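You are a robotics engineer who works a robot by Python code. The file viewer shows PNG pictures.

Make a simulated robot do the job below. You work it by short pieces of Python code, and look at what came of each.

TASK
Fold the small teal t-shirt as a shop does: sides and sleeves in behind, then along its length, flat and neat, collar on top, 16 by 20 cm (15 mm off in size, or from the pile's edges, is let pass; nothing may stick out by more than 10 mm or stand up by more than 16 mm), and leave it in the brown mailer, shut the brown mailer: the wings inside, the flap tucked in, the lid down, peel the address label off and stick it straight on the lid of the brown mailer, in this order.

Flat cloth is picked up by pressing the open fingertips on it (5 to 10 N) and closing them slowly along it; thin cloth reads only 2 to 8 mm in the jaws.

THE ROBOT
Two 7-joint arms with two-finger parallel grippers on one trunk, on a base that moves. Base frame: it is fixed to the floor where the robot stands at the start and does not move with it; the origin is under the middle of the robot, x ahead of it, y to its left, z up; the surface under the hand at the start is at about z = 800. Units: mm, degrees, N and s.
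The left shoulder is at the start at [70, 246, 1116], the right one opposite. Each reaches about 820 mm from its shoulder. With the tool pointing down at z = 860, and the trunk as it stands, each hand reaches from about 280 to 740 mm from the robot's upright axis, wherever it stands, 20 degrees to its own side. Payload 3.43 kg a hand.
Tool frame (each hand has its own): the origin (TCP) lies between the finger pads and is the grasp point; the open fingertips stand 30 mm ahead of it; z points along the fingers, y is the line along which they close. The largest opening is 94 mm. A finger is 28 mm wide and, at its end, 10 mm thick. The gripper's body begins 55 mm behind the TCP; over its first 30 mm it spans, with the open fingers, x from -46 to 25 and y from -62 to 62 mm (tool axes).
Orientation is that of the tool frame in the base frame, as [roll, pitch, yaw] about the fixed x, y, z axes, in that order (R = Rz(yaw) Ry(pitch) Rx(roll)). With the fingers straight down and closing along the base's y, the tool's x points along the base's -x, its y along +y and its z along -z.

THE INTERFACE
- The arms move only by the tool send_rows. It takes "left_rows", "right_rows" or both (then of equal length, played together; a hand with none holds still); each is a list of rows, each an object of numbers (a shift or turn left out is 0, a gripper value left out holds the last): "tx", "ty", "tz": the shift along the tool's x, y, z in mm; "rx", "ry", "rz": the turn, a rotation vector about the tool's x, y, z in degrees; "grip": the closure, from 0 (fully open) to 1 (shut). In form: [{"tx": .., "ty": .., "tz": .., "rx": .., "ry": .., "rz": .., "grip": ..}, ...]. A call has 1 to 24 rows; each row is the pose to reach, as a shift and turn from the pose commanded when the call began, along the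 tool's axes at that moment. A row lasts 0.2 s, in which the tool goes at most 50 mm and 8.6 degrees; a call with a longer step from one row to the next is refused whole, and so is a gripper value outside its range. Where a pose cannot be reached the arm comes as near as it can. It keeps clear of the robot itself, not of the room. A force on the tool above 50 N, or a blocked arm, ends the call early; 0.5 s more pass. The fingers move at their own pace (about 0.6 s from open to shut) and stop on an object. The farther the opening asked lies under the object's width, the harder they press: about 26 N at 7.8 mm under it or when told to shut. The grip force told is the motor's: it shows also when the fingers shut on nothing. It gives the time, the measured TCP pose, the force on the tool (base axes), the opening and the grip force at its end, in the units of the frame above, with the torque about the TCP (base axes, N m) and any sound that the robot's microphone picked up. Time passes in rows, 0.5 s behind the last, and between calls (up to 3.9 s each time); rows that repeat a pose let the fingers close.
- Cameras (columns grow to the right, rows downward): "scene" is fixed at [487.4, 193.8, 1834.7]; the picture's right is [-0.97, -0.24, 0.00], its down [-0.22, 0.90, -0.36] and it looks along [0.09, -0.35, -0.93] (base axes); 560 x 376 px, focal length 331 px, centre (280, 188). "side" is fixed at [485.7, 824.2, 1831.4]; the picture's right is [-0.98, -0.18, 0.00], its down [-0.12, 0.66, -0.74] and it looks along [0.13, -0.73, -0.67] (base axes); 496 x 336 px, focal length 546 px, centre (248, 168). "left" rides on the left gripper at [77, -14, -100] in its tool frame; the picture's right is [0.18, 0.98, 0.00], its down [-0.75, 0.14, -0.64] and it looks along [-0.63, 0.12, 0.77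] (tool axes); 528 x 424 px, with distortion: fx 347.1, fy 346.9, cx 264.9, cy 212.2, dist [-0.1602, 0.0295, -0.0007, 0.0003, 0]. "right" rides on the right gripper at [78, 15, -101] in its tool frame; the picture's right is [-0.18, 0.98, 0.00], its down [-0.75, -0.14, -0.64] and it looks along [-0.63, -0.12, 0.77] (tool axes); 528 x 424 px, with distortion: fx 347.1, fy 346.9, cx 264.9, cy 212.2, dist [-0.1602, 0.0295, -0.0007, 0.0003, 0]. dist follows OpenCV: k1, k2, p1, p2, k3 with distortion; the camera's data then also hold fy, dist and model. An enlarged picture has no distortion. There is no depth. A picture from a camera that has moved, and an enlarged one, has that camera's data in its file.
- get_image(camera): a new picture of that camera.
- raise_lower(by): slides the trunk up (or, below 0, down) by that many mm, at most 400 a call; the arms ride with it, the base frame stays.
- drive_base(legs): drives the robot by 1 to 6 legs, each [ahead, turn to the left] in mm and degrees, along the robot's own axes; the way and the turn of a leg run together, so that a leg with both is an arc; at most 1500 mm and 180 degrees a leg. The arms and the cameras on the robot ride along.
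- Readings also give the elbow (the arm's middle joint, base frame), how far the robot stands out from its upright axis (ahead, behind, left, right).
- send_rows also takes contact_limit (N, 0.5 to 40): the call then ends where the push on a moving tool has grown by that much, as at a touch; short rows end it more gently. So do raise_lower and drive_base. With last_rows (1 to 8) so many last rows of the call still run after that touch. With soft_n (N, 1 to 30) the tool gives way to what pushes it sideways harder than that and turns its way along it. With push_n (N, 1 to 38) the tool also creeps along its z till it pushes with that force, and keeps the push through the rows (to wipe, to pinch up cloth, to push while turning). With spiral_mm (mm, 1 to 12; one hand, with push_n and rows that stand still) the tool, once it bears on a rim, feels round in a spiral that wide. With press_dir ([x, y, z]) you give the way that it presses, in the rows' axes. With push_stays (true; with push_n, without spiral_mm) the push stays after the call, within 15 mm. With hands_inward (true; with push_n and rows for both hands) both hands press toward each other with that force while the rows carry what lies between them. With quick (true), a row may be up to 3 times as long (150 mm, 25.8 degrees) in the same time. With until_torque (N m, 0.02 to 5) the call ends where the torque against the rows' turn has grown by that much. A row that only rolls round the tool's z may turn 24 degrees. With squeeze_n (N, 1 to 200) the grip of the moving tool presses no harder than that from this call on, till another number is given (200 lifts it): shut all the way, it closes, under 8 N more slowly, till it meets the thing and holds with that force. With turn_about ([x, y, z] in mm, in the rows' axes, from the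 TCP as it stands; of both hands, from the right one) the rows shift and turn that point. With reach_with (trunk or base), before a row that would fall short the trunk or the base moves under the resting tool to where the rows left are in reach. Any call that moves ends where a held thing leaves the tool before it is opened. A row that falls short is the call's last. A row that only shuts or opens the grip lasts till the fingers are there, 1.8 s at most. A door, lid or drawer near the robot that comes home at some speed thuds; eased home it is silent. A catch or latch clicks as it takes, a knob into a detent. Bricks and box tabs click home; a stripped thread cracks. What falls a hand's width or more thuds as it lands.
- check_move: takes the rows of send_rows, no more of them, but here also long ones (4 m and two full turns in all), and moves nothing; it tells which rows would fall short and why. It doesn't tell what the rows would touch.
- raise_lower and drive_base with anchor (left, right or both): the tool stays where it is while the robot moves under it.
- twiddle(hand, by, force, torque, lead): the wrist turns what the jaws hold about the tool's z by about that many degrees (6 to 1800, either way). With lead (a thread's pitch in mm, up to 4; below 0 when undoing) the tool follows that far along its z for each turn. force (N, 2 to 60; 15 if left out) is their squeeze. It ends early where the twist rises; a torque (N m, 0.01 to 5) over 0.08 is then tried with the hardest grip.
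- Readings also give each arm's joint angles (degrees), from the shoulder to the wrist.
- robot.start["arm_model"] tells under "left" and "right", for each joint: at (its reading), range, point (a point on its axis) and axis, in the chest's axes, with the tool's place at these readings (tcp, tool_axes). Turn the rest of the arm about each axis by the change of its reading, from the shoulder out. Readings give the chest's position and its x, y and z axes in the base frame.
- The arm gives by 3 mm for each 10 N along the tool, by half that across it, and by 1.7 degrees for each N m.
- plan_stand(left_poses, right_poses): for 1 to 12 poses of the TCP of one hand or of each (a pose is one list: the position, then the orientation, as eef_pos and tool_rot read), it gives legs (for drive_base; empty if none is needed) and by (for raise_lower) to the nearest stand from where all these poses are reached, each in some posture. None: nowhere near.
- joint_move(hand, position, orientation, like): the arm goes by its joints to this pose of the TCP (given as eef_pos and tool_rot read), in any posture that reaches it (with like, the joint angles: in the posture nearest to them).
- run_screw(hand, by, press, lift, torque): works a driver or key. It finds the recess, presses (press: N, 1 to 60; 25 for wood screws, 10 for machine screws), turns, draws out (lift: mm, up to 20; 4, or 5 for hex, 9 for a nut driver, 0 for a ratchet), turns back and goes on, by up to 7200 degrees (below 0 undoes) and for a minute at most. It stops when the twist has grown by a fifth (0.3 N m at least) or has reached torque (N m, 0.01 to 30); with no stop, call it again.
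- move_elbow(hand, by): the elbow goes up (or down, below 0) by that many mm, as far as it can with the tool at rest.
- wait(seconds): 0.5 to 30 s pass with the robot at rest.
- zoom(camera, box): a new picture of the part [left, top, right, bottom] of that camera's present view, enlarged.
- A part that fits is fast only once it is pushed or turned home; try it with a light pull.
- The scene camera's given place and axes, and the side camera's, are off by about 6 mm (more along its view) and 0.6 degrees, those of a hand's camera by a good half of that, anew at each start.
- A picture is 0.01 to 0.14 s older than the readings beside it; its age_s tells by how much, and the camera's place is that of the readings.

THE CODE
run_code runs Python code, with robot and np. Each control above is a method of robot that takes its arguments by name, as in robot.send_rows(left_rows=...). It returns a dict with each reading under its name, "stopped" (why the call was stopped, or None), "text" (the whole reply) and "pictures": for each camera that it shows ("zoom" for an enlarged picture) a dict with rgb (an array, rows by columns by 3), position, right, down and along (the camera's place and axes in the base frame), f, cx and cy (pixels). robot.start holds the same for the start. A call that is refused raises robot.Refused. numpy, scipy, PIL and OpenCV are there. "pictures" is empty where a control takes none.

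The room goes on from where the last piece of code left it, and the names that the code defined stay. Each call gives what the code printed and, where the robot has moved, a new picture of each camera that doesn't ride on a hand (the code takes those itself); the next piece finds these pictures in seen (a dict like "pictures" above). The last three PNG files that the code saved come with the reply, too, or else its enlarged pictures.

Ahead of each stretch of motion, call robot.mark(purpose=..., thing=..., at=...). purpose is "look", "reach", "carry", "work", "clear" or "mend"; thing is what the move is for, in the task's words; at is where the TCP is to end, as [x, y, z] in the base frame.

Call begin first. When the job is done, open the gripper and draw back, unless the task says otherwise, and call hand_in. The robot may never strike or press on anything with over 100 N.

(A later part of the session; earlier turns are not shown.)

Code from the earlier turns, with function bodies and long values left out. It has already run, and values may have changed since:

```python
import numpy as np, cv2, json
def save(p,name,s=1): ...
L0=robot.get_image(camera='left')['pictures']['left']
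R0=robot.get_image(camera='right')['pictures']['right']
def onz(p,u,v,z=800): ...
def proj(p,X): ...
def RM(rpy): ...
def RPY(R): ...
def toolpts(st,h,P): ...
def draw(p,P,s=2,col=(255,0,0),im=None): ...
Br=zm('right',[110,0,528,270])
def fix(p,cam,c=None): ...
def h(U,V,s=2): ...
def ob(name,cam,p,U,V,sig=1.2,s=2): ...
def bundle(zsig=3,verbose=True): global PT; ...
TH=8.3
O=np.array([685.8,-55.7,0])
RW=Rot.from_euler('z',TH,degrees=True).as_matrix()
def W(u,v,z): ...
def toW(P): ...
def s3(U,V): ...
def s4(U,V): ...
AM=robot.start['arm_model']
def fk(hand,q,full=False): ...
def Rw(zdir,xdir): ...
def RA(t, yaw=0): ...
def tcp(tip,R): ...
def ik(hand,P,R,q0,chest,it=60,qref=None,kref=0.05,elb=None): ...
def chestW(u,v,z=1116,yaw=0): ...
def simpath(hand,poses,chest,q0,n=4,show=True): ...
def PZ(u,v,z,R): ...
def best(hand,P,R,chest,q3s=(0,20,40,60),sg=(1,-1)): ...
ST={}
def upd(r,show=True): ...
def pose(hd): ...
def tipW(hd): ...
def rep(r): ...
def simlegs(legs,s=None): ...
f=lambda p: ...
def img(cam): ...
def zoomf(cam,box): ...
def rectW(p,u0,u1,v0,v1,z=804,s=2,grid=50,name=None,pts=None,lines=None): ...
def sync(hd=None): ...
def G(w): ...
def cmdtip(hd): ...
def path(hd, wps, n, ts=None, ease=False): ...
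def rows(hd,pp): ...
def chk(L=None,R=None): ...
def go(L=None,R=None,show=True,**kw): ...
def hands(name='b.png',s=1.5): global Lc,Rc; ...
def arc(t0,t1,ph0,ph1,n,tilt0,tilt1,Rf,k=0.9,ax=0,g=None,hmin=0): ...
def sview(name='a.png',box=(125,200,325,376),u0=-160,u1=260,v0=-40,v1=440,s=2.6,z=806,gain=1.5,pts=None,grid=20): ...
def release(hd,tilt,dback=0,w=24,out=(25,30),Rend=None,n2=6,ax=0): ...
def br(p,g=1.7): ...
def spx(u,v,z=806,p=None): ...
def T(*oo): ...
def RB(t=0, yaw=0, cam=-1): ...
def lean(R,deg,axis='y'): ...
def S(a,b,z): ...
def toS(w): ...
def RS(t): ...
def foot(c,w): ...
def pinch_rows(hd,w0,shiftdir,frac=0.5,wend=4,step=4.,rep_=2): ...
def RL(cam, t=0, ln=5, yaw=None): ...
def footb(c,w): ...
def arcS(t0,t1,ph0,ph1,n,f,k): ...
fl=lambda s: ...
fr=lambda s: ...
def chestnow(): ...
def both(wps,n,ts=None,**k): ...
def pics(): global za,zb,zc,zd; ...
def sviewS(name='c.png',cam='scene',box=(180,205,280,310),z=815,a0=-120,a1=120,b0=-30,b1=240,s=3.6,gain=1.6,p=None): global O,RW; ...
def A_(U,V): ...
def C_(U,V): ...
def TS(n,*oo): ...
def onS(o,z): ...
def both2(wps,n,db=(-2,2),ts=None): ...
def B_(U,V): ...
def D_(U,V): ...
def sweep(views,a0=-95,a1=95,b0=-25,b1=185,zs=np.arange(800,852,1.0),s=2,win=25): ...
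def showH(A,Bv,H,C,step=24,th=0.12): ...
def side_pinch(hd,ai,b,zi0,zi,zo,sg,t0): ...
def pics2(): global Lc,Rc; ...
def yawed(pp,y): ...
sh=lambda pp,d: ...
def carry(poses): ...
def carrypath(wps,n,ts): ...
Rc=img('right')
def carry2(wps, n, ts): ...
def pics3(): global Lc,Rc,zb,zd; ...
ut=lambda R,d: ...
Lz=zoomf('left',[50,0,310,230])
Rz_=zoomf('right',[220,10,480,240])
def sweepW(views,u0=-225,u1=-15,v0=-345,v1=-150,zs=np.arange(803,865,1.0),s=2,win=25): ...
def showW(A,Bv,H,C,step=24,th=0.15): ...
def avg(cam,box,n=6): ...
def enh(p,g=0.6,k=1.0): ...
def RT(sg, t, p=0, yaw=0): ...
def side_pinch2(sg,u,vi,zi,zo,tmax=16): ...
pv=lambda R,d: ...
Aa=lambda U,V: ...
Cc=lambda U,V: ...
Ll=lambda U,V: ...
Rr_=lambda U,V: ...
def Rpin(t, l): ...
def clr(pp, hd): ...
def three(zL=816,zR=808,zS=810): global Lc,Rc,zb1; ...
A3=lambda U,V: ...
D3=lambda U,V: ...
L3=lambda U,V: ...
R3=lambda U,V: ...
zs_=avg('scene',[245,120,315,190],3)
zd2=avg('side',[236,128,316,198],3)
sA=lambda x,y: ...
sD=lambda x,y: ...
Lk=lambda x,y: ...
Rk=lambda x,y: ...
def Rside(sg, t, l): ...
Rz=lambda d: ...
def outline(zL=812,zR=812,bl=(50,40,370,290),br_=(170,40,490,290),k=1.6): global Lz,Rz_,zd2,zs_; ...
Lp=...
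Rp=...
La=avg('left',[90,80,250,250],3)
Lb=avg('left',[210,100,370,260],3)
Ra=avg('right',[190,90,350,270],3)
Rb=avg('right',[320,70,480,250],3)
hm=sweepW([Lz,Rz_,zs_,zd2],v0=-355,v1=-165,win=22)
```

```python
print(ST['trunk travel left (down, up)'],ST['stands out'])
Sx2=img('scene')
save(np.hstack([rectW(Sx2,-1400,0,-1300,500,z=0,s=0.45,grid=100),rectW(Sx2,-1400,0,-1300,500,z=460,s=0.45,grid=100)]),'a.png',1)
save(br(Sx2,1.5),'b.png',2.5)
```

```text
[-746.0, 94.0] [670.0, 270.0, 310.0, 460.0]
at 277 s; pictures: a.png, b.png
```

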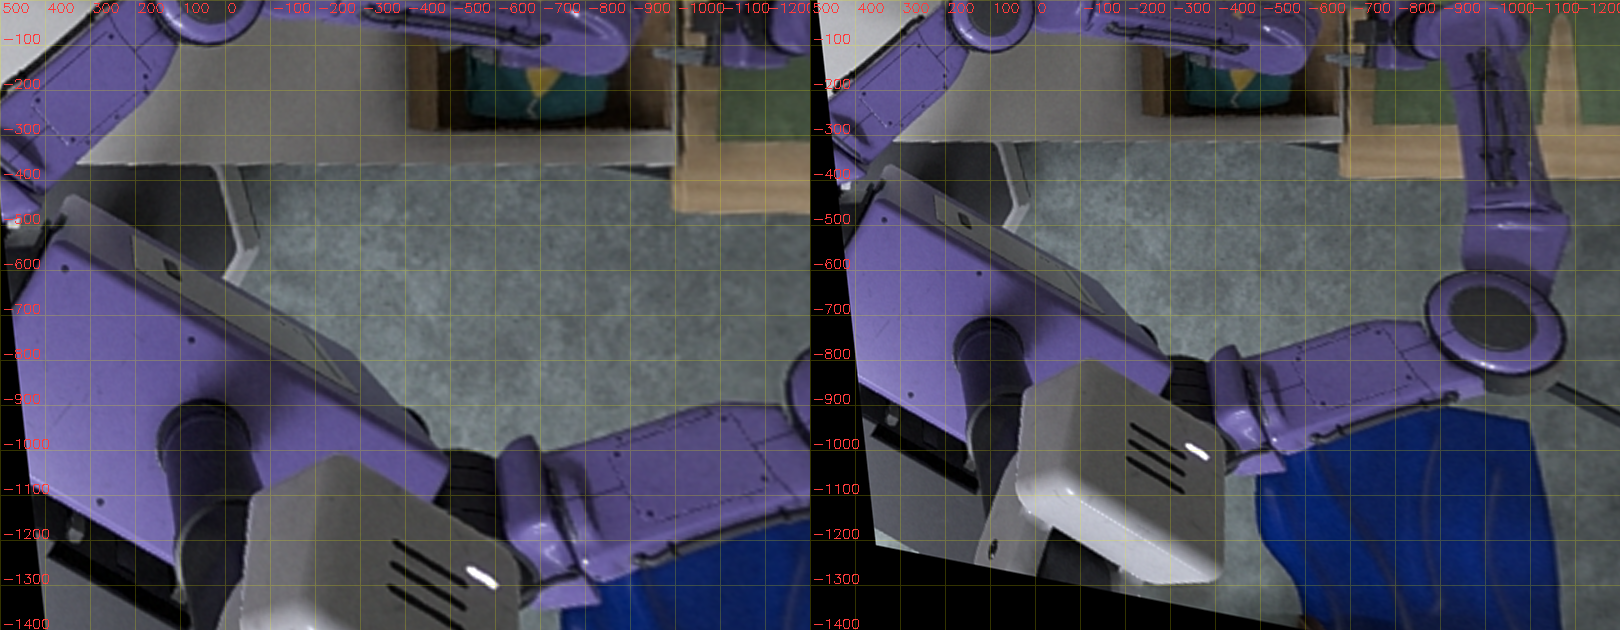

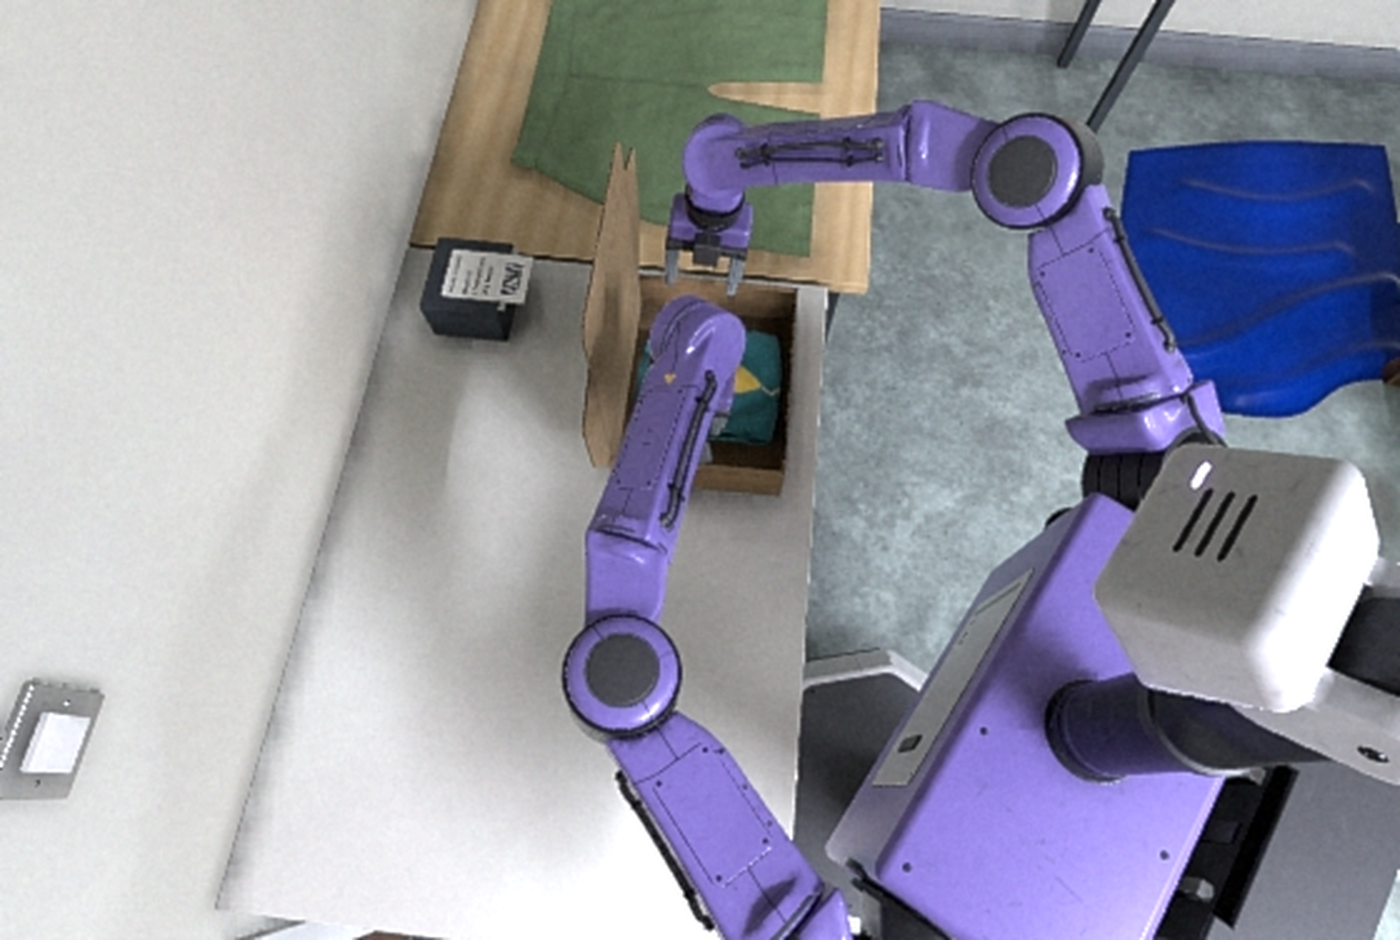

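```python
def rectLid(p,u=-11.5,v0=-460,v1=-30,z0=860,z1=1170,s=1.8,grid=20):
    zs=z1-np.arange(int((z1-z0)*s))/s; vs=v1-np.arange(int((v1-v0)*s))/s
    Z,V=np.meshgrid(zs,vs,indexing='ij')
    X=np.stack([np.full_like(Z,u),V,Z],-1)@RW.T+O
    uv=proj(p,X).astype(np.float32)
    bad=((X-p['position'])@p['along'])<0.55*np.linalg.norm(X-p['position'],axis=-1);uv[bad]=-10
    im=cv2.remap(np.ascontiguousarray(p['rgb'].astype(np.float32)),uv[...,0],uv[...,1],cv2.INTER_CUBIC);im=np.clip(im*1.4,0,255).astype(np.uint8)
    ov=im.copy()
    for x in range(int(np.ceil(z0/grid))*grid,int(z1)+1,grid):
        r_=int(round((z1-x)*s)); cv2.line(ov,(0,r_),(im.shape[1],r_),(255,255,0),1)
        for m in(im,ov):cv2.putText(m,str(x),(2,r_-2),0,0.4,(255,60,60),1)
    for y in range(int(np.ceil(v0/grid))*grid,int(v1)+1,grid):
        c=int(round((v1-y)*s)); cv2.line(ov,(c,0),(c,im.shape[0]),(255,255,0),1)
        for m in(im,ov):cv2.putText(m,str(-y),(c+2,12),0,0.4,(255,60,60),1)
    return cv2.addWeighted(im,0.8,ov,0.2,0)
sl=avg('scene',[215,45,300,200],2)
save(np.vstack([np.hstack([rectLid(R0),rectLid(Br)]),np.hstack([rectLid(L0),rectLid(sl)])]),'a.png',1)
```

```text
at 277 s; pictures: a.png
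```

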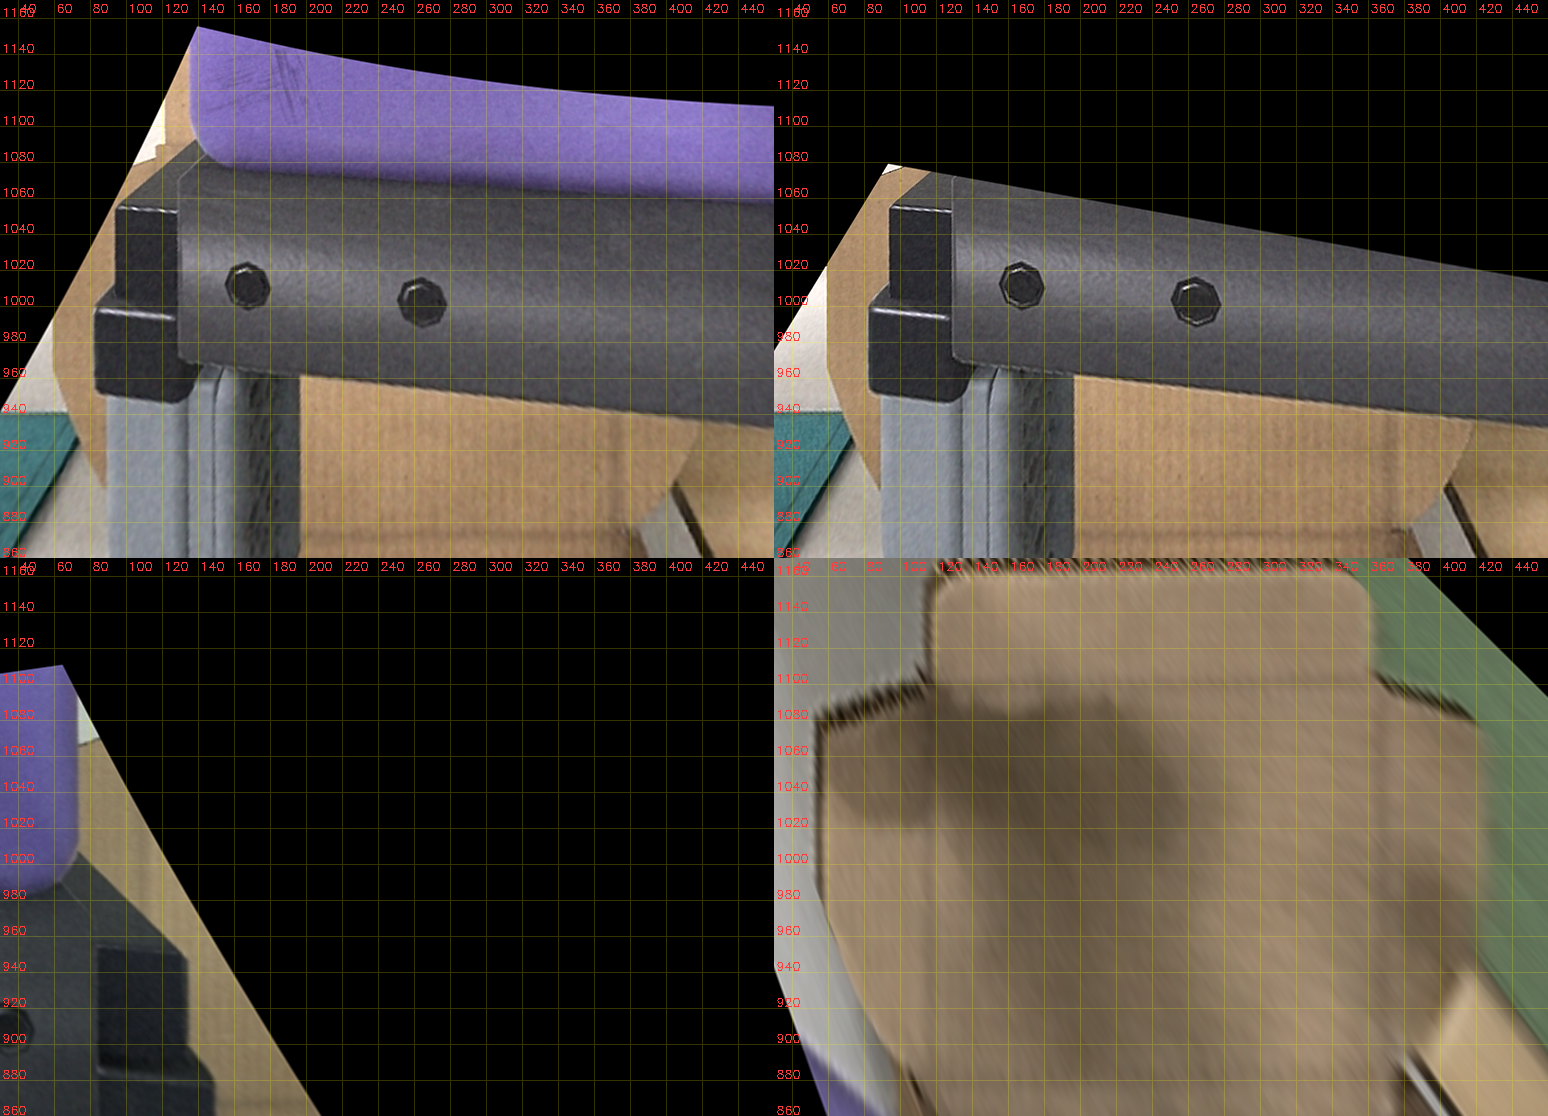

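```python
BOX=dict(u=-10.,v=-249.,z=872.,hw=129.,L=220.)
ev=np.array([0,1.,0])
def lidfr(b):
    b=np.radians(b);return np.array([BOX['u'],BOX['v'],BOX['z']]),np.array([-np.sin(b),0,np.cos(b)]),np.array([-np.cos(b),0,-np.sin(b)])
def wingpose(sg,phi,b=0,r=36,hh=173,lam=18,cam=1):
    H,el,n=lidfr(b);p=np.radians(phi);w=sg*np.cos(p)*ev+np.sin(p)*n;l=np.radians(lam)
    return H+sg*BOX['hw']*ev+hh*el+r*w,Rw(-np.cos(l)*el-np.sin(l)*w,cam*w)
def flappose(psi,b=0,r=25,dv=0,cam=1,yaw=0):
    H,el,n=lidfr(b);p=np.radians(psi);f=np.cos(p)*el+np.sin(p)*n;y=np.radians(yaw)
    return H+BOX['L']*el+dv*ev+r*f,Rw(-np.cos(y)*f-np.sin(y)*ev,cam*ev)
P2=lambda tr:(tcp(W(*tr[0]),tr[1]),tr[1])
print(np.array(AM['left']['range']).tolist())
for u0 in (-560,-620):
    ch=chestW(u0,-249,1255)
    print('u0',u0)
    for hd,sg in (('left',1),('right',-1)):
        q0=np.array(ST[hd+'_joint angles']) if hd=='right' else np.array(ST['right_joint angles'])*[1,1,1,1,-1,1,-1]
        print(hd,'start');qs=best(hd,*P2(wingpose(sg,0)),ch,q3s=(30,60),sg=(-1,))
        if qs: simpath(hd,[P2(wingpose(sg,p,b)) for p,b in((0,0),(40,0),(80,0),(120,0),(100,0),(100,25),(100,45))],ch,qs[0],n=3)
```

```text
[[-66.0, 170.0], [-23.0, 147.0], [-147.0, 147.0], [2.0, 144.0], [-164.0, 164.0], [-164.0, 164.0], [-172.0, 172.0]]
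u0 -560
left start
   [126.  35.  40.  91. -23. -65. -45.] elb [-275.  147. 1381.]
   [115.  42.  55.  91. -35. -74. -35.] elb [-274.  173. 1339.]
  left [ -10.  -75. 1074.] q [126.  35.  40.  91. -23. -65. -45.] err 0 0 elb [-275.  147. 1381.] wr [ -10.  -16. 1254.]
  left [ -39.  -85. 1074.] q [142.  26.  24. 108. -31. -40.  -5.] err 0 0 elb [-305.  115. 1446.] wr [ -77.  -40. 1254.]
  left [ -55. -112. 1074.] q [151.   1.  17. 114. -22. -26.  34.] err 0 0 elb [-325.   -5. 1495.] wr [-112. -102. 1254.]
  left [ -49. -143. 1074.] q [150. -13.  20. 106. -15. -39.  84.] err 0 0 elb [-326.  -77. 1484.] wr [-100. -172. 1254.]
  left [ -55. -128. 1074.] q [149.  -1.  22. 112. -33. -34.  72.] err 0 0 elb [-319.  -17. 1490.] wr [-112. -138. 1254.]
  left [-136. -128. 1036.] q [164. -23.  27. 140.  24.  27.  13.] err 20 7 elb [-393. -128. 1499.] wr [-260. -138. 1191.]
  left [-184. -128.  983.] q [122. -13.  29. 141.   0. 106. -32.] err 0 0 elb [-239.  -80. 1380.] wr [-353. -138. 1070.]
right start
   [126.  35.  40.  91. -23. -65. -45.] elb [-275. -645. 1382.]
   [115.  42.  55.  91. -35. -74. -35.] elb [-274. -671. 1339.]
  right [ -10. -423. 1074.] q [126.  35.  40.  91. -23. -65. -45.] err 0 0 elb [-275. -645. 1382.] wr [ -10. -482. 1254.]
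  right [ -39. -413. 1074.] q [142.  26.  24. 108. -31. -40.  -5.] err 0 0 elb [-305. -613. 1446.] wr [ -77. -458. 1254.]
  right [ -55. -386. 1074.] q [151.   1.  17. 114. -22. -26.  34.] err 0 0 elb [-325. -493. 1495.] wr [-112. -396. 1254.]
  right [ -49. -355. 1074.] q [150. -13.  20. 106. -15. -39.  84.] err 0 0 elb [-326. -421. 1484.] wr [-100. -326. 1254.]
  right [ -55. -370. 1074.] q [149.  -1.  22. 112. -33. -34.  72.] err 0 0 elb [-319. -481. 1490.] wr [-112. -360. 1254.]
  right [-136. -370. 1036.] q [164. -23.  27. 140.  24.  27.  12.] err 19 7 elb [-393. -369. 1499.] wr [-260. -360. 1191.]
  right [-184. -370.  983.] q [122. -13.  29. 141.   0. 106. -32.] err 0 0 elb [-239. -418. 1380.] wr [-353. -360. 1070.]
u0 -620
left start
   [126.  14.  20.  72.  11. -66. -67.] elb [-304.   56. 1399.]
   [109.  33.  59.  72. -29. -80. -41.] elb [-302.  134. 1323.]
  left [ -10.  -75. 1074.] q [126.  14.  20.  72.  11. -66. -67.] err 0 0 elb [-304.   56. 1399.] wr [ -10.  -16. 1254.]
  left [ -39.  -85. 1074.] q [139.   5.  10.  93.  14. -41. -39.] err 0 0 elb [-340.   19. 1455.] wr [ -77.  -40. 1254.]
  left [ -55. -112. 1074.] q [146. -13.   7. 100.  20. -31.   2.] err 0 0 elb [-367.  -70. 1471.] wr [-112. -102. 1254.]
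  left [ -49. -143. 1074.] q [142. -18.  12.  91.  -2. -44.  72.] err 0 0 elb [-359.  -97. 1454.] wr [-100. -172. 1254.]
  left [ -55. -128. 1074.] q [142.  -4.  19.  97. -21. -38.  60.] err 0 0 elb [-351.  -31. 1465.] wr [-112. -138. 1254.]
  left [-136. -128. 1036.] q [157. -23.  18. 129.  15.  20.  21.] err 21 9 elb [-422. -124. 1487.] wr [-256. -128. 1195.]
  left [-184. -128.  983.] q [125. -10.  25. 134.   3.  92. -29.] err 0 0 elb [-302.  -65. 1394.] wr [-353. -138. 1070.]
right start
   [126.  14.  20.  72.  11. -66. -67.] elb [-304. -554. 1399.]
   [109.  33.  59.  72. -29. -80. -41.] elb [-302. -632. 1323.]
  right [ -10. -423. 1074.] q [126.  14.  20.  72.  11. -66. -67.] err 0 0 elb [-304. -554. 1399.] wr [ -10. -482. 1254.]
  right [ -39. -413. 1074.] q [139.   5.  10.  93.  14. -41. -39.] err 0 0 elb [-340. -517. 1455.] wr [ -77. -458. 1254.]
  right [ -55. -386. 1074.] q [146. -13.   7. 100.  20. -31.   2.] err 0 0 elb [-367. -428. 1471.] wr [-112. -396. 1254.]
  right [ -49. -355. 1074.] q [142. -18.  12.  91.  -2. -44.  72.] err 0 0 elb [-360. -401. 1454.] wr [-100. -326. 1254.]
  right [ -55. -370. 1074.] q [142.  -4.  19.  97. -21. -38.  60.] err 0 0 elb [-351. -466. 1465.] wr [-112. -360. 1254.]
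  right [-136. -370. 1036.] q [157. -23.  18. 129.  15.  20.  21.] err 21 9 elb [-422. -374. 1487.] wr [-256. -369. 1195.]
  right [-184. -370.  983.] q [125. -10.  25. 134.   3.  92. -29.] err 0 0 elb [-302. -433. 1394.] wr [-353. -360. 1070.]
at 277 s; pictures: none, as the robot has not moved
```

```python
sync()
def baseW():
    x,y,a=ST['robot x, y, heading'];p=toW(np.array([x,y,0.]));return p[0],p[1],a-TH
def robW(x,y,z):
    u,v,a=baseW();return np.array([u,v,0])+Rz(a)@np.array([x,y,z])
print(baseW());a0=baseW()[2]
RtL=Rz(a0)@wingpose(1,0)[1];RtR=Rz(a0)@wingpose(-1,0)[1]
Lp=path('left',[((-115,-120,975),Rz(-5)@Rside(1,4,8),50),(robW(385,185,1065),RtL,30)],16,ts=[4,16])
Rp=path('right',[((-135,-335,975),Rz(-5)@Rside(-1,4,8),50),(robW(385,-200,1065),RtR,30)],16,ts=[4,16])
print([c[:2] for c in clr(Lp,'left')]);print([p[0].round().tolist() for p in Lp])
if chk(Lp,Rp):
    robot.mark(purpose='reach',thing='brown mailer: its wings',at=W(*wingpose(1,0)[0]+[0,10,30]).tolist())
    r=go(Lp,Rp)
zs_=avg('scene',[245,122,325,192],4);zd2=avg('side',[240,128,330,200],4)
save(np.hstack([enh(zs_,0.8,2.2)[:336],enh(zd2,0.8,2.6)]),'b.png',1.5)
hm=sweepW([zs_,zd2],v0=-355,v1=-165,win=22);showW(*hm,step=20,th=0.2)
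```

```text
(np.float64(-476.5476435045547), np.float64(229.59745963371594), -29.400000000000002)
[(-50, -54), (-54, -57), (-56, -58), (-56, -58), (-54, -54), (-51, -49), (-47, -44), (-42, -38), (-37, -31), (-30, -22), (-23, -13), (-14, -2), (-4, 10), (7, 23), (19, 37), (32, 53)]
[[-105.0, -147.0, 932.0], [-110.0, -140.0, 948.0], [-114.0, -131.0, 963.0], [-115.0, -120.0, 975.0], [-115.0, -107.0, 985.0], [-114.0, -92.0, 996.0], [-112.0, -74.0, 1006.0], [-109.0, -53.0, 1015.0], [-106.0, -30.0, 1024.0], [-101.0, -4.0, 1033.0], [-96.0, 25.0, 1041.0], [-89.0, 56.0, 1048.0], [-81.0, 89.0, 1054.0], [-72.0, 124.0, 1059.0], [-62.0, 162.0, 1062.0], [-50.0, 202.0, 1065.0]]
every row is in reach
t 280.3 stopped: None base [181.1, 102.7, -21.1] chest z 1166.2
  extra {"left joints allow a turn about the tool's z of": [190.0, -180.0], "right joints allow a turn about the tool's z of": [200.0, -160.0]}
  left tip [ -48.8  201.7 1064.1] z [-0.15 -0.27 -0.95] x [ 0.47  0.83 -0.31] F [-0.6 -0.6 -0.9] w 30.0 gf 0.1 q [91, 71, 109, 127, -33, -110, 4] elb [ -60.  579. 1178.]
  right tip [-239.4 -134.1 1065.8] z [ 0.15  0.27 -0.95] x [-0.47 -0.83 -0.31] F [-1.  -1.1  0.1] w 30.4 gf 0.0 q [170, 54, 23, 127, -20, -76, -30] elb [-599. -247. 1337.]
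    v: -170 -180 -190 -200 -210 -220 -230 -240 -250 -260 -270 -280 -290 -300 -310 -320 -330 -340 -350
   -20    .    .    .    .    .    .    .    .    .    .    .    .    .    .    .    .    .    .    .
   -30    .    .    .    .    .    .    .    .    .    .    .    .    .    .    .    .    .    .    .
   -40    .    .    .    .    .    .    .    .    .    .    .    .    .    .    .    .    .    .    .
   -50    .    .    .    .    .    .    .    .    .    .   64    .    .   43   35   27   21    9    .
   -60    .    .    .    .   19   19   17   38   29   21   16    .    .   26   27   28   21   13    4
   -70    .    .    .    .   21   20   20   32   15   12    8   11   24   27   27    .    .    .    .
   -80    .   20   34    .    .   22   24   23   24   18   11   19   21   25   28   51   41   25   16
   -90   43   21   34   31   24   24   27   29   26   53   18   17   20   21   24   36   40   10    .
  -100   49   21    3    .   25   24   32   30   28   22   18   17   17   22   23   35   40   17    3
  -110   37   24   29   28   25   26   30   32   31   25   19   18   19   20   22   43   39   34    .
  -120   36   23   29   28   28   32   35   37   22    .    .   19   19   19   22   36   40    .    .
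  -130   57   21   30   30   29   35   37   38   36   34    .   22   19   19   22   28   40   38    3
  -140   54   19   18   30   29   34   37   37   35    .   30   41   20   20   25   37   40   10    3
  -150    .   18   30   30   29   31   34   34    .    .    .    .    .   21   27   40   41   11    3
  -160    .   19   31   32   29   27   29   31   43   34   27    .   22   23   52   40   36   20    .
  -170   17   17    3   33   31    .   23   24   23   28    .   24   23   25   35   39   39   34    .
  -180   19   17   32   32   62   24   42   20   22    .   26   24   27   30   36   38    .   32    .
  -190   32   19   32   33   19   58   21   20   21   22   25   27   30   32   35   37    .   30    .
  -200   50   20   28   30   30   26   38   20   21   21    5   28   36   32   34   26   10   26    .
  -210   47   18   24    .   30   26   23    .   22    8   25   28   30    .   18   29   13   19    .
  -220    .    .   14    6    3   21   21   20   14   22   19   16   16   16   15   14    .    .    .
at 280 s; pictures: scene, side, b.png
```

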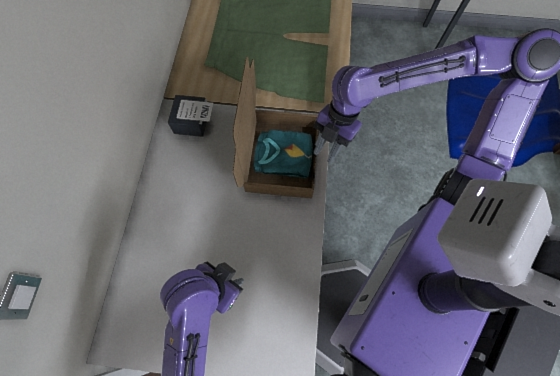

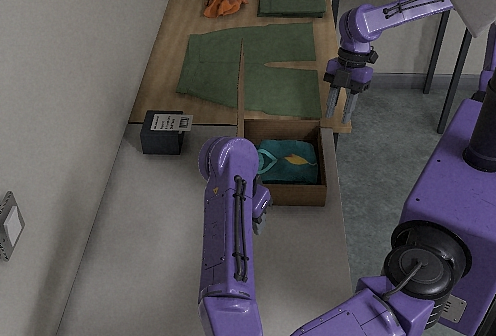

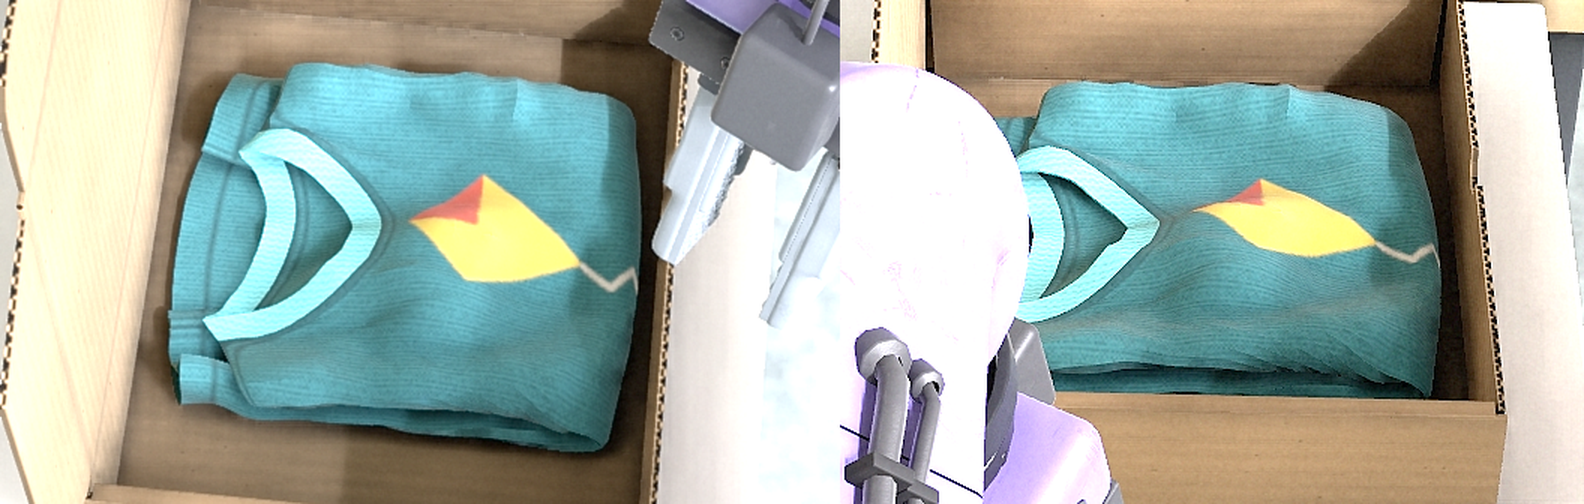

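```python
def costvol(views,u0,u1,v0,v1,zs,s=2,win=12):
    A=u1-np.arange(int((u1-u0)*s))/s;Bv=v1-np.arange(int((v1-v0)*s))/s
    AA,BB=np.meshgrid(A,Bv,indexing='ij');gs=[]
    for p in views:
        rgb=p['rgb'].astype(np.float32);g=np.log(rgb.sum(2)+20)
        m=((rgb[...,1]>rgb[...,0]*1.3)&(rgb[...,1]>rgb[...,2]*0.8))|((rgb[...,0]>rgb[...,2]*2.2)&(rgb[...,0]>110))
        gs.append((g,m.astype(np.float32)))
    sc=[];ms=[]
    for z in zs:
        X=np.stack([AA,BB,np.full_like(AA,z)],-1)@RW.T+O;ims=[]
        for p,(g,m) in zip(views,gs):
            uv=proj(p,X).astype(np.float32);I=cv2.remap(g,uv[...,0],uv[...,1],cv2.INTER_LINEAR);M=cv2.remap(m,uv[...,0],uv[...,1],cv2.INTER_LINEAR)
            I=cv2.GaussianBlur(I,(0,0),1.0)-cv2.GaussianBlur(I,(0,0),4)
            I=I/np.sqrt(cv2.GaussianBlur(I*I,(0,0),win/3)+1e-6);ims.append((I,M))
        tot=0;wt=0
        for i in range(len(ims)):
            for j in range(i):
                M=ims[i][1]*ims[j][1];tot=tot+ims[i][0]*ims[j][0]*M;wt=wt+M
        sc.append((cv2.GaussianBlur(tot,(0,0),win/3)/(cv2.GaussianBlur(wt,(0,0),win/3)+0.3))[::4,::4]);ms.append(ims[0][1][::4,::4])
    return A[::4],Bv[::4],np.array(sc),np.array(ms)
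def sgm(C,lam=0.06,cap=1.0):
    nz=C.shape[0];D=np.minimum(lam*np.abs(np.arange(nz)[:,None]-np.arange(nz)[None])**1.3,cap);S_=np.zeros_like(C)
    for ax in(1,2):
        for rev in(0,1):
            c=np.moveaxis(C,ax,1);c=c[:,::-1] if rev else c;L=np.zeros_like(c);L[:,0]=c[:,0]
            for i in range(1,c.shape[1]):
                m=(L[None,:,i-1]+D[:,:,None]).min(1);L[:,i]=c[:,i]+m-m.min(0)
            L=L[:,::-1] if rev else L;S_+=np.moveaxis(L,1,ax)
    return S_.argmin(0)
def hmap(views,show=True):
    zs=np.arange(803,855,1.);A,Bv,sc,ms=costvol(views,-226,-18,-350,-174,zs)
    k=sgm(-sc);H=zs[k];M=np.take_along_axis(ms,k[None],0)[0]>0.5
    if show:
        print('    v:',' '.join('%4d'%b for b in Bv[2::5]))
        for i in range(2,len(A),5): print('%6d'%A[i],' '.join('%4d'%(H[i,j]-800) if M[i,j] else '   .' for j in range(2,len(Bv),5)))
    return A,Bv,H,M
zs_=avg('scene',[250,125,320,185],6);zd2=avg('side',[244,130,326,192],6)
A,Bv,H,M=hmap([zs_,zd2])
H2=H.copy();H2[(A>-56)[:,None]&((Bv<-222)&(Bv>-296))[None]]=807;H2[(A>-50)[:,None]&((Bv>=-222)|(Bv<=-296))[None]]=817
print(np.percentile(H2[M],[25,50,60,75,90,95,98,99.5]))
hands()
```

```text
v: -178 -188 -198 -208 -218 -228 -238 -248 -258 -268 -278 -288 -298 -308 -318 -328 -338 -348
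   -22    .    .    .    .    .    .    .    .    .    .    .    .    .    .    .    .    .    .
   -32    .   29   41   23   19   51   41   31   22   15   13   48   41   33   25    .    .    .
   -42   25   29   41   23   19   51   41   31   22   19   14   48   40   33   25   16    8    .
   -52   25   40   41   23   19   18   41   35   21   18   38   17   47   23   27   22    8    .
   -62   25   28   44   20   19   17   11   10   18   13   11   16   25   27   30   22   18    6
   -72   26   33   50   22   20   21   37   27   17   11   11   24   26   26   35   40   19    4
   -82   28   34    4   23   23   24   25   20   18   10   11   19   24   24   35   40   18    3
   -92   29   33   30   24   22   28   29   27   22   18   17   19   21   23   35   40   17   16
  -102   22   28   28   25   23   28   31   28   23   20   18   17   21   22   29   39   16   11
  -112   24   29   28   25   27   30   33   31   28   21   19   18   20   21   25   27   15    9
  -122   31   29   29   27   32   34   37   34   33    .   19   19   19   20   24   39    8   10
  -132   31   29   30   27   34   37   38   36   35   31    .   19   19   21   29   39    9   11
  -142   17   18   30   27   33   36   36   34   37   32   42    .   19   22   34   40    .   12
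  -152   16   16   30   28   30   33   33   34   34   32   22   22    .   23   39   42   17    5
  -162   18   18   32   26   26   28   29   27   32   30   26    .   22   32   40   42    .    6
  -172   16   30   33   31   24   22   22    .   28   26   25   23   24   34   39   35    .   10
  -182   17   31   33   31   24   21   20   21   22   26   24   27   28   35   38   37   32   12
  -192   18   31   33   32   25   22   20   19   21   23   26   30   32   35   36   29   29    .
  -202   20   27   30   30   26   24   20   20   21   24   26   30   31   32   33   29   26    .
  -212   25   26   28   26   25   24   22    .   22   24   26   24   30   30   18   15    .    .
  -222    .    .    .    .    .    .    .   13   15   17    .    .    .    .    .    .    .    .
[818. 824. 827. 831. 836. 839. 841. 847.]
at 280 s; pictures: b.png
```

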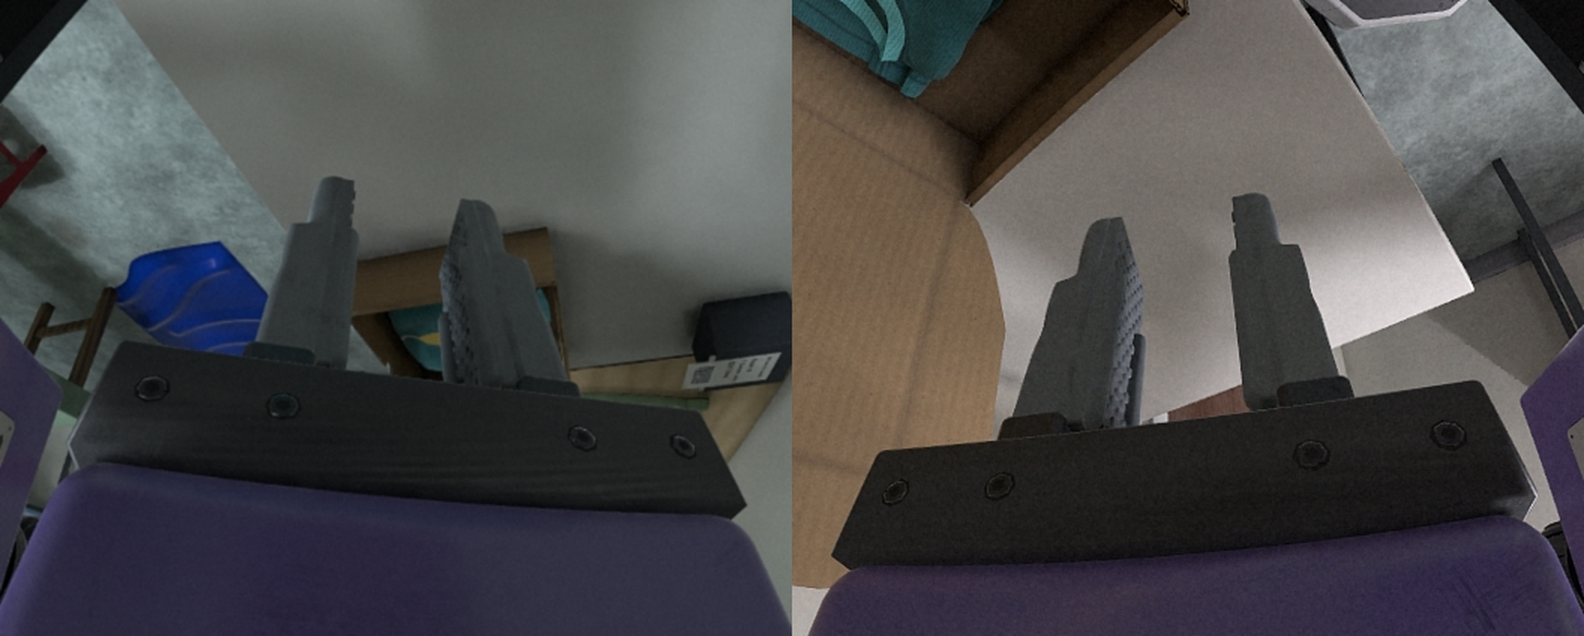

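```python
sync()
Rp=path('right',[((-160,-270,955),Rz(-10)@Rside(-1,3,8),42),((-124,-312,880),Rside(-1,1,2),44),((-124,-312,845),Rside(-1,0,1),44),((-124,-313,829),Rside(-1,0,0),44),((-124,-323,826),None,44)],22,ts=[7,12,15,18,22])
print(clr(Rp,'right')[-8:])
if chk(None,Rp):
    robot.mark(purpose='work',thing='small teal t-shirt: stroke the right edge flat',at=W(-124,-323,856).tolist())
    r=go(None,Rp)
zs_=avg('scene',[250,120,320,185],3);zd2=avg('side',[244,125,326,192],3)
save(np.hstack([enh(zs_,0.8,2.2)[:336],enh(zd2,0.8,2.6)]),'a.png',1.5);hands()
```

```text
[(-62, -54, 930, -339, -267), (-62, -54, 923, -338, -266), (-62, -54, 917, -338, -266), (-62, -54, 914, -338, -266), (-62, -54, 913, -339, -267), (-62, -54, 912, -341, -269), (-62, -54, 911, -344, -272), (-62, -54, 911, -348, -276)]
every row is in reach
t 285.2 stopped: None base [181.1, 102.7, -21.1] chest z 1166.2
  extra {"right joints allow a turn about the tool's z of": [300.0, -100.0]}
  left tip [ -48.6  201.6 1064.2] z [-0.15 -0.27 -0.95] x [ 0.47  0.83 -0.31] F [ 0.4 -0.9 -1.4] w 30.0 gf 0.0 q [91, 71, 109, 127, -33, -110, 4] elb [ -59.  579. 1178.]
  right tip [-122.9 -320.8  824.6] z [ 0.    0.01 -1.  ] x [ 0.01 -1.   -0.01] F [-0.4 -0.2 -0.1] w 43.4 gf 0.1 q [108, 36, 38, 77, -44, -66, -77] elb [-407. -273. 1220.]
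at 285 s; pictures: scene, side, a.png, b.png
```

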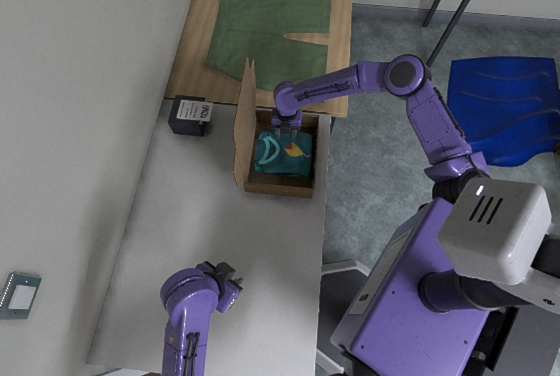

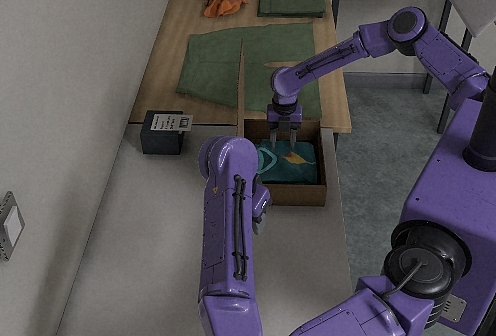

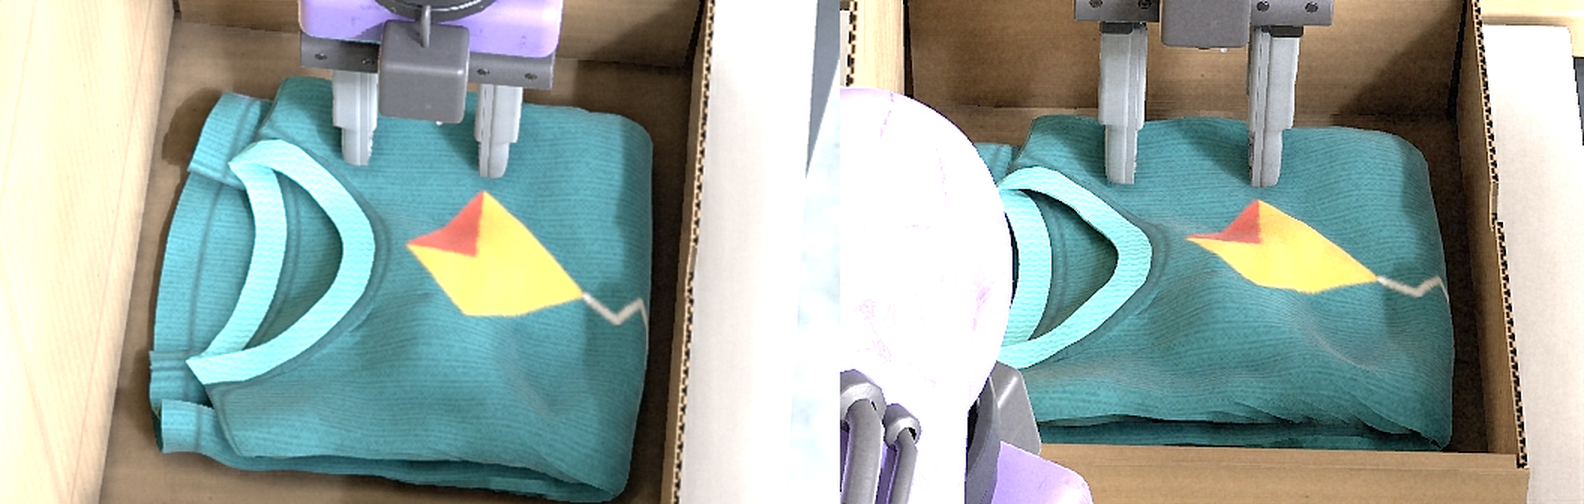

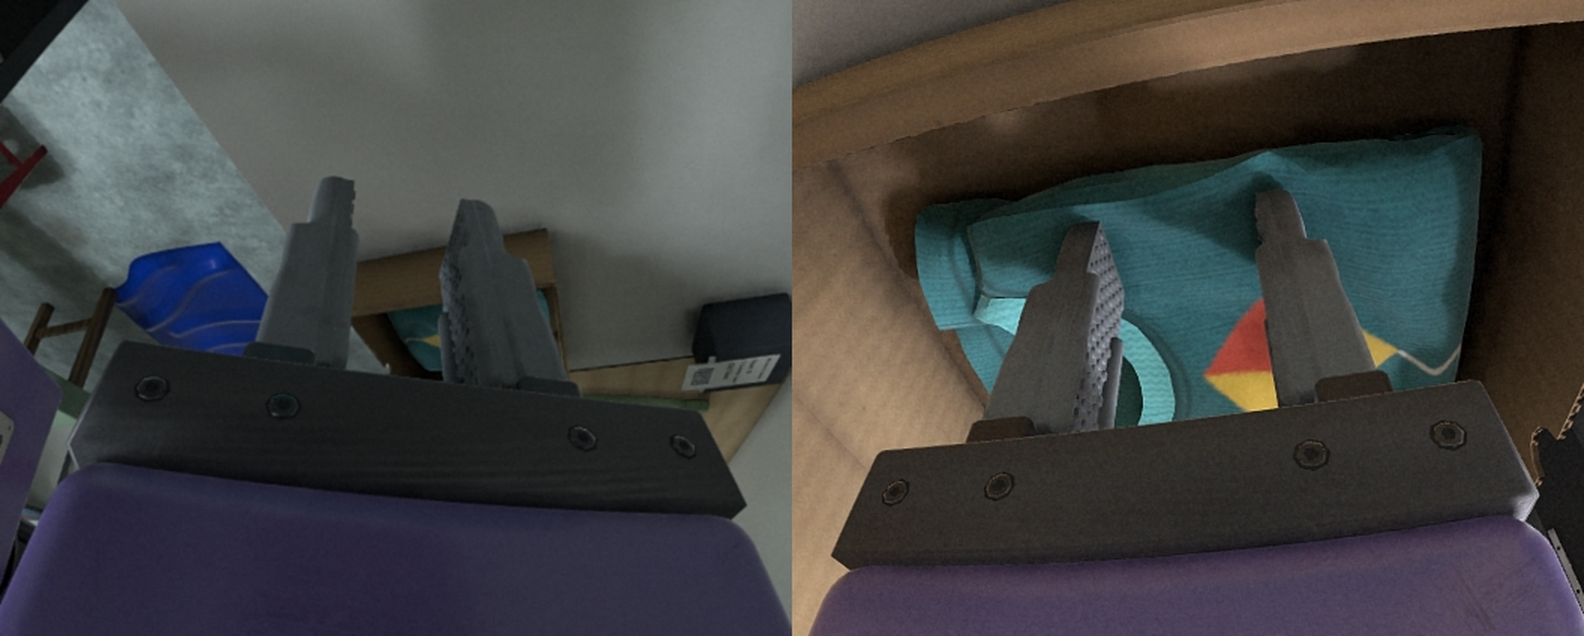

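```python
R3=lambda U,V:(Rc,(U-792)/1.5,V/1.5)
print([toW(onz(*R3(x,y),824)).round(0)[:2].tolist() for x,y in((975,222),(1100,200),(1200,172),(1270,151),(1350,155),(1470,137))])
sync('right');tr=cmdtip('right')
Rp=path('right',[(tr+[0,-1,-8],None,None),(tr+[0,-1,-8],None,None),(tr+[0,-1,20],None,None),((-130,-335,905),Rside(-1,2,3),44)],13,ts=[3,4,8,13])
if chk(None,Rp):
    r=go(None,Rp[:4])
    robot.mark(purpose='clear',thing='small teal t-shirt',at=W(-131,-337,935).tolist())
    r=go(None,Rp[4:])
zs_=avg('scene',[250,125,320,185],6);zd2=avg('side',[244,130,326,192],6)
save(np.hstack([enh(zs_,0.8,2.2)[:336],enh(zd2,0.8,2.6)]),'a.png',1.5)
Rz_=avg('right',[150,40,480,290],2);save(np.hstack([enh(Rz_,0.8,1.6),cv2.resize(np.clip(rectW(Rz_,-240,0,-385,-125,z=812,s=3,grid=20)*1.6,0,255).astype(np.uint8),(460,425))]),'b.png',1.6)
A,Bv,H,M=hmap([zs_,zd2])
```

```text
[[-65.0, -341.0], [-103.0, -340.0], [-132.0, -343.0], [-151.0, -346.0], [-172.0, -341.0], [-205.0, -342.0]]
every row is in reach
t 286.0 stopped: None base [181.1, 102.7, -21.1] chest z 1166.2
  extra {"right joints allow a turn about the tool's z of": [300.0, -100.0]}
  left tip [ -48.7  201.8 1064.2] z [-0.15 -0.27 -0.95] x [ 0.47  0.83 -0.31] F [ 0.4 -0.9 -1.4] w 30.0 gf 0.1 q [91, 71, 109, 127, -33, -110, 4] elb [ -59.  579. 1178.]
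  right tip [-122.8 -321.9  818. ] z [ 0.    0.01 -1.  ] x [ 0.01 -1.   -0.01] F [-0.3 -0.8  1.3] w 43.4 gf 0.0 q [107, 36, 38, 76, -44, -65, -78] elb [-403. -273. 1216.]
t 288.4 stopped: None base [181.1, 102.7, -21.1] chest z 1164.8
  extra {"right joints allow a turn about the tool's z of": [300.0, -100.0]}
  left tip [ -48.6  201.5 1064.1] z [-0.15 -0.27 -0.95] x [ 0.47  0.83 -0.31] F [ 0.5 -0.9 -1.2] w 30.0 gf 0.1 q [91, 71, 109, 127, -32, -110, 5] elb [ -59.  579. 1177.]
  right tip [-130.2 -335.6  905.4] z [ 0.03  0.05 -1.  ] x [-0.   -1.   -0.05] F [-0.3 -0.7  0.2] w 43.4 gf 0.0 q [118, 42, 39, 79, -37, -76, -78] elb [-441. -281. 1251.]
    v: -178 -188 -198 -208 -218 -228 -238 -248 -258 -268 -278 -288 -298 -308 -318 -328 -338 -348
   -22    .    .    .    .    .    .    .    .    .    .    .    .    .    .    .    .    .    .
   -32    .   41   43   20   20   53   43   33   24   16   11   49   19    .   24    .    .    .
   -42   26   41   44   27   20   53   44   33   26   16   15   49   50   43   24   28   18    .
   -52   25    .   43   25   19   20   23   33   23   17   17   21   19   25   25   24    .    .
   -62   24   50   47   20   20   18   12   11   25   16   11   15   18   28   27   28   20   17
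   -72   26   33   29   22   22   22   39   28   19   11   12   14   26   29   31   34   35   18
   -82   27   33   30   23   25   25   26   23   22   12   12   20   24   26   29   34   36   17
   -92   28   32   29   24   23   27   28   27   22   16   20   19   21   25   26   33   13   17
  -102   25    3   27   24   24   25   30   28   27   22   22   19   21   23   24   32   35    6
  -112   24    3   26   24   26   29   29   30   30   26   23   20   21   23   24   31   36    6
  -122   30   27   26   25   32   36   37   33   32    .   26   20   20   22   24   31   36    6
  -132   30   28   27   26   34   38   39   36    .   30    .   20   20   22   24   32   35    9
  -142   18   17   28   28   34   37   37   34   34   31    .   25   20   22   25   29   33   10
  -152   16   16   30   31   34   34   34   39   32   32   28   26   21   22   25   28   29   10
  -162   18   18   34   34   32   29   27   28   32   31   27   24   21   23   26   32   31    9
  -172   16   31   34   34   27   23   22   26   30   28   25   23   24   25   31   34   31    9
  -182   17   31   35   33   27   21   22   23   24   25   24   25   27   30   34   35   31    .
  -192   18   29   33   31   26   22   21   21   22   23   25   28   30   32   34   34   30    .
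  -202   20   28   30   29   26   23   22   24   22   24   26   30   30   32   32   28   25    .
  -212   26   26   30   26   24   23   23   24    .   25   25   13   29   29   27   19   19    .
  -222    .    .    .    .    .    .    .    .    .    .    .    .    .    .    .    .    .    .
at 288 s; pictures: scene, side, a.png, b.png
```

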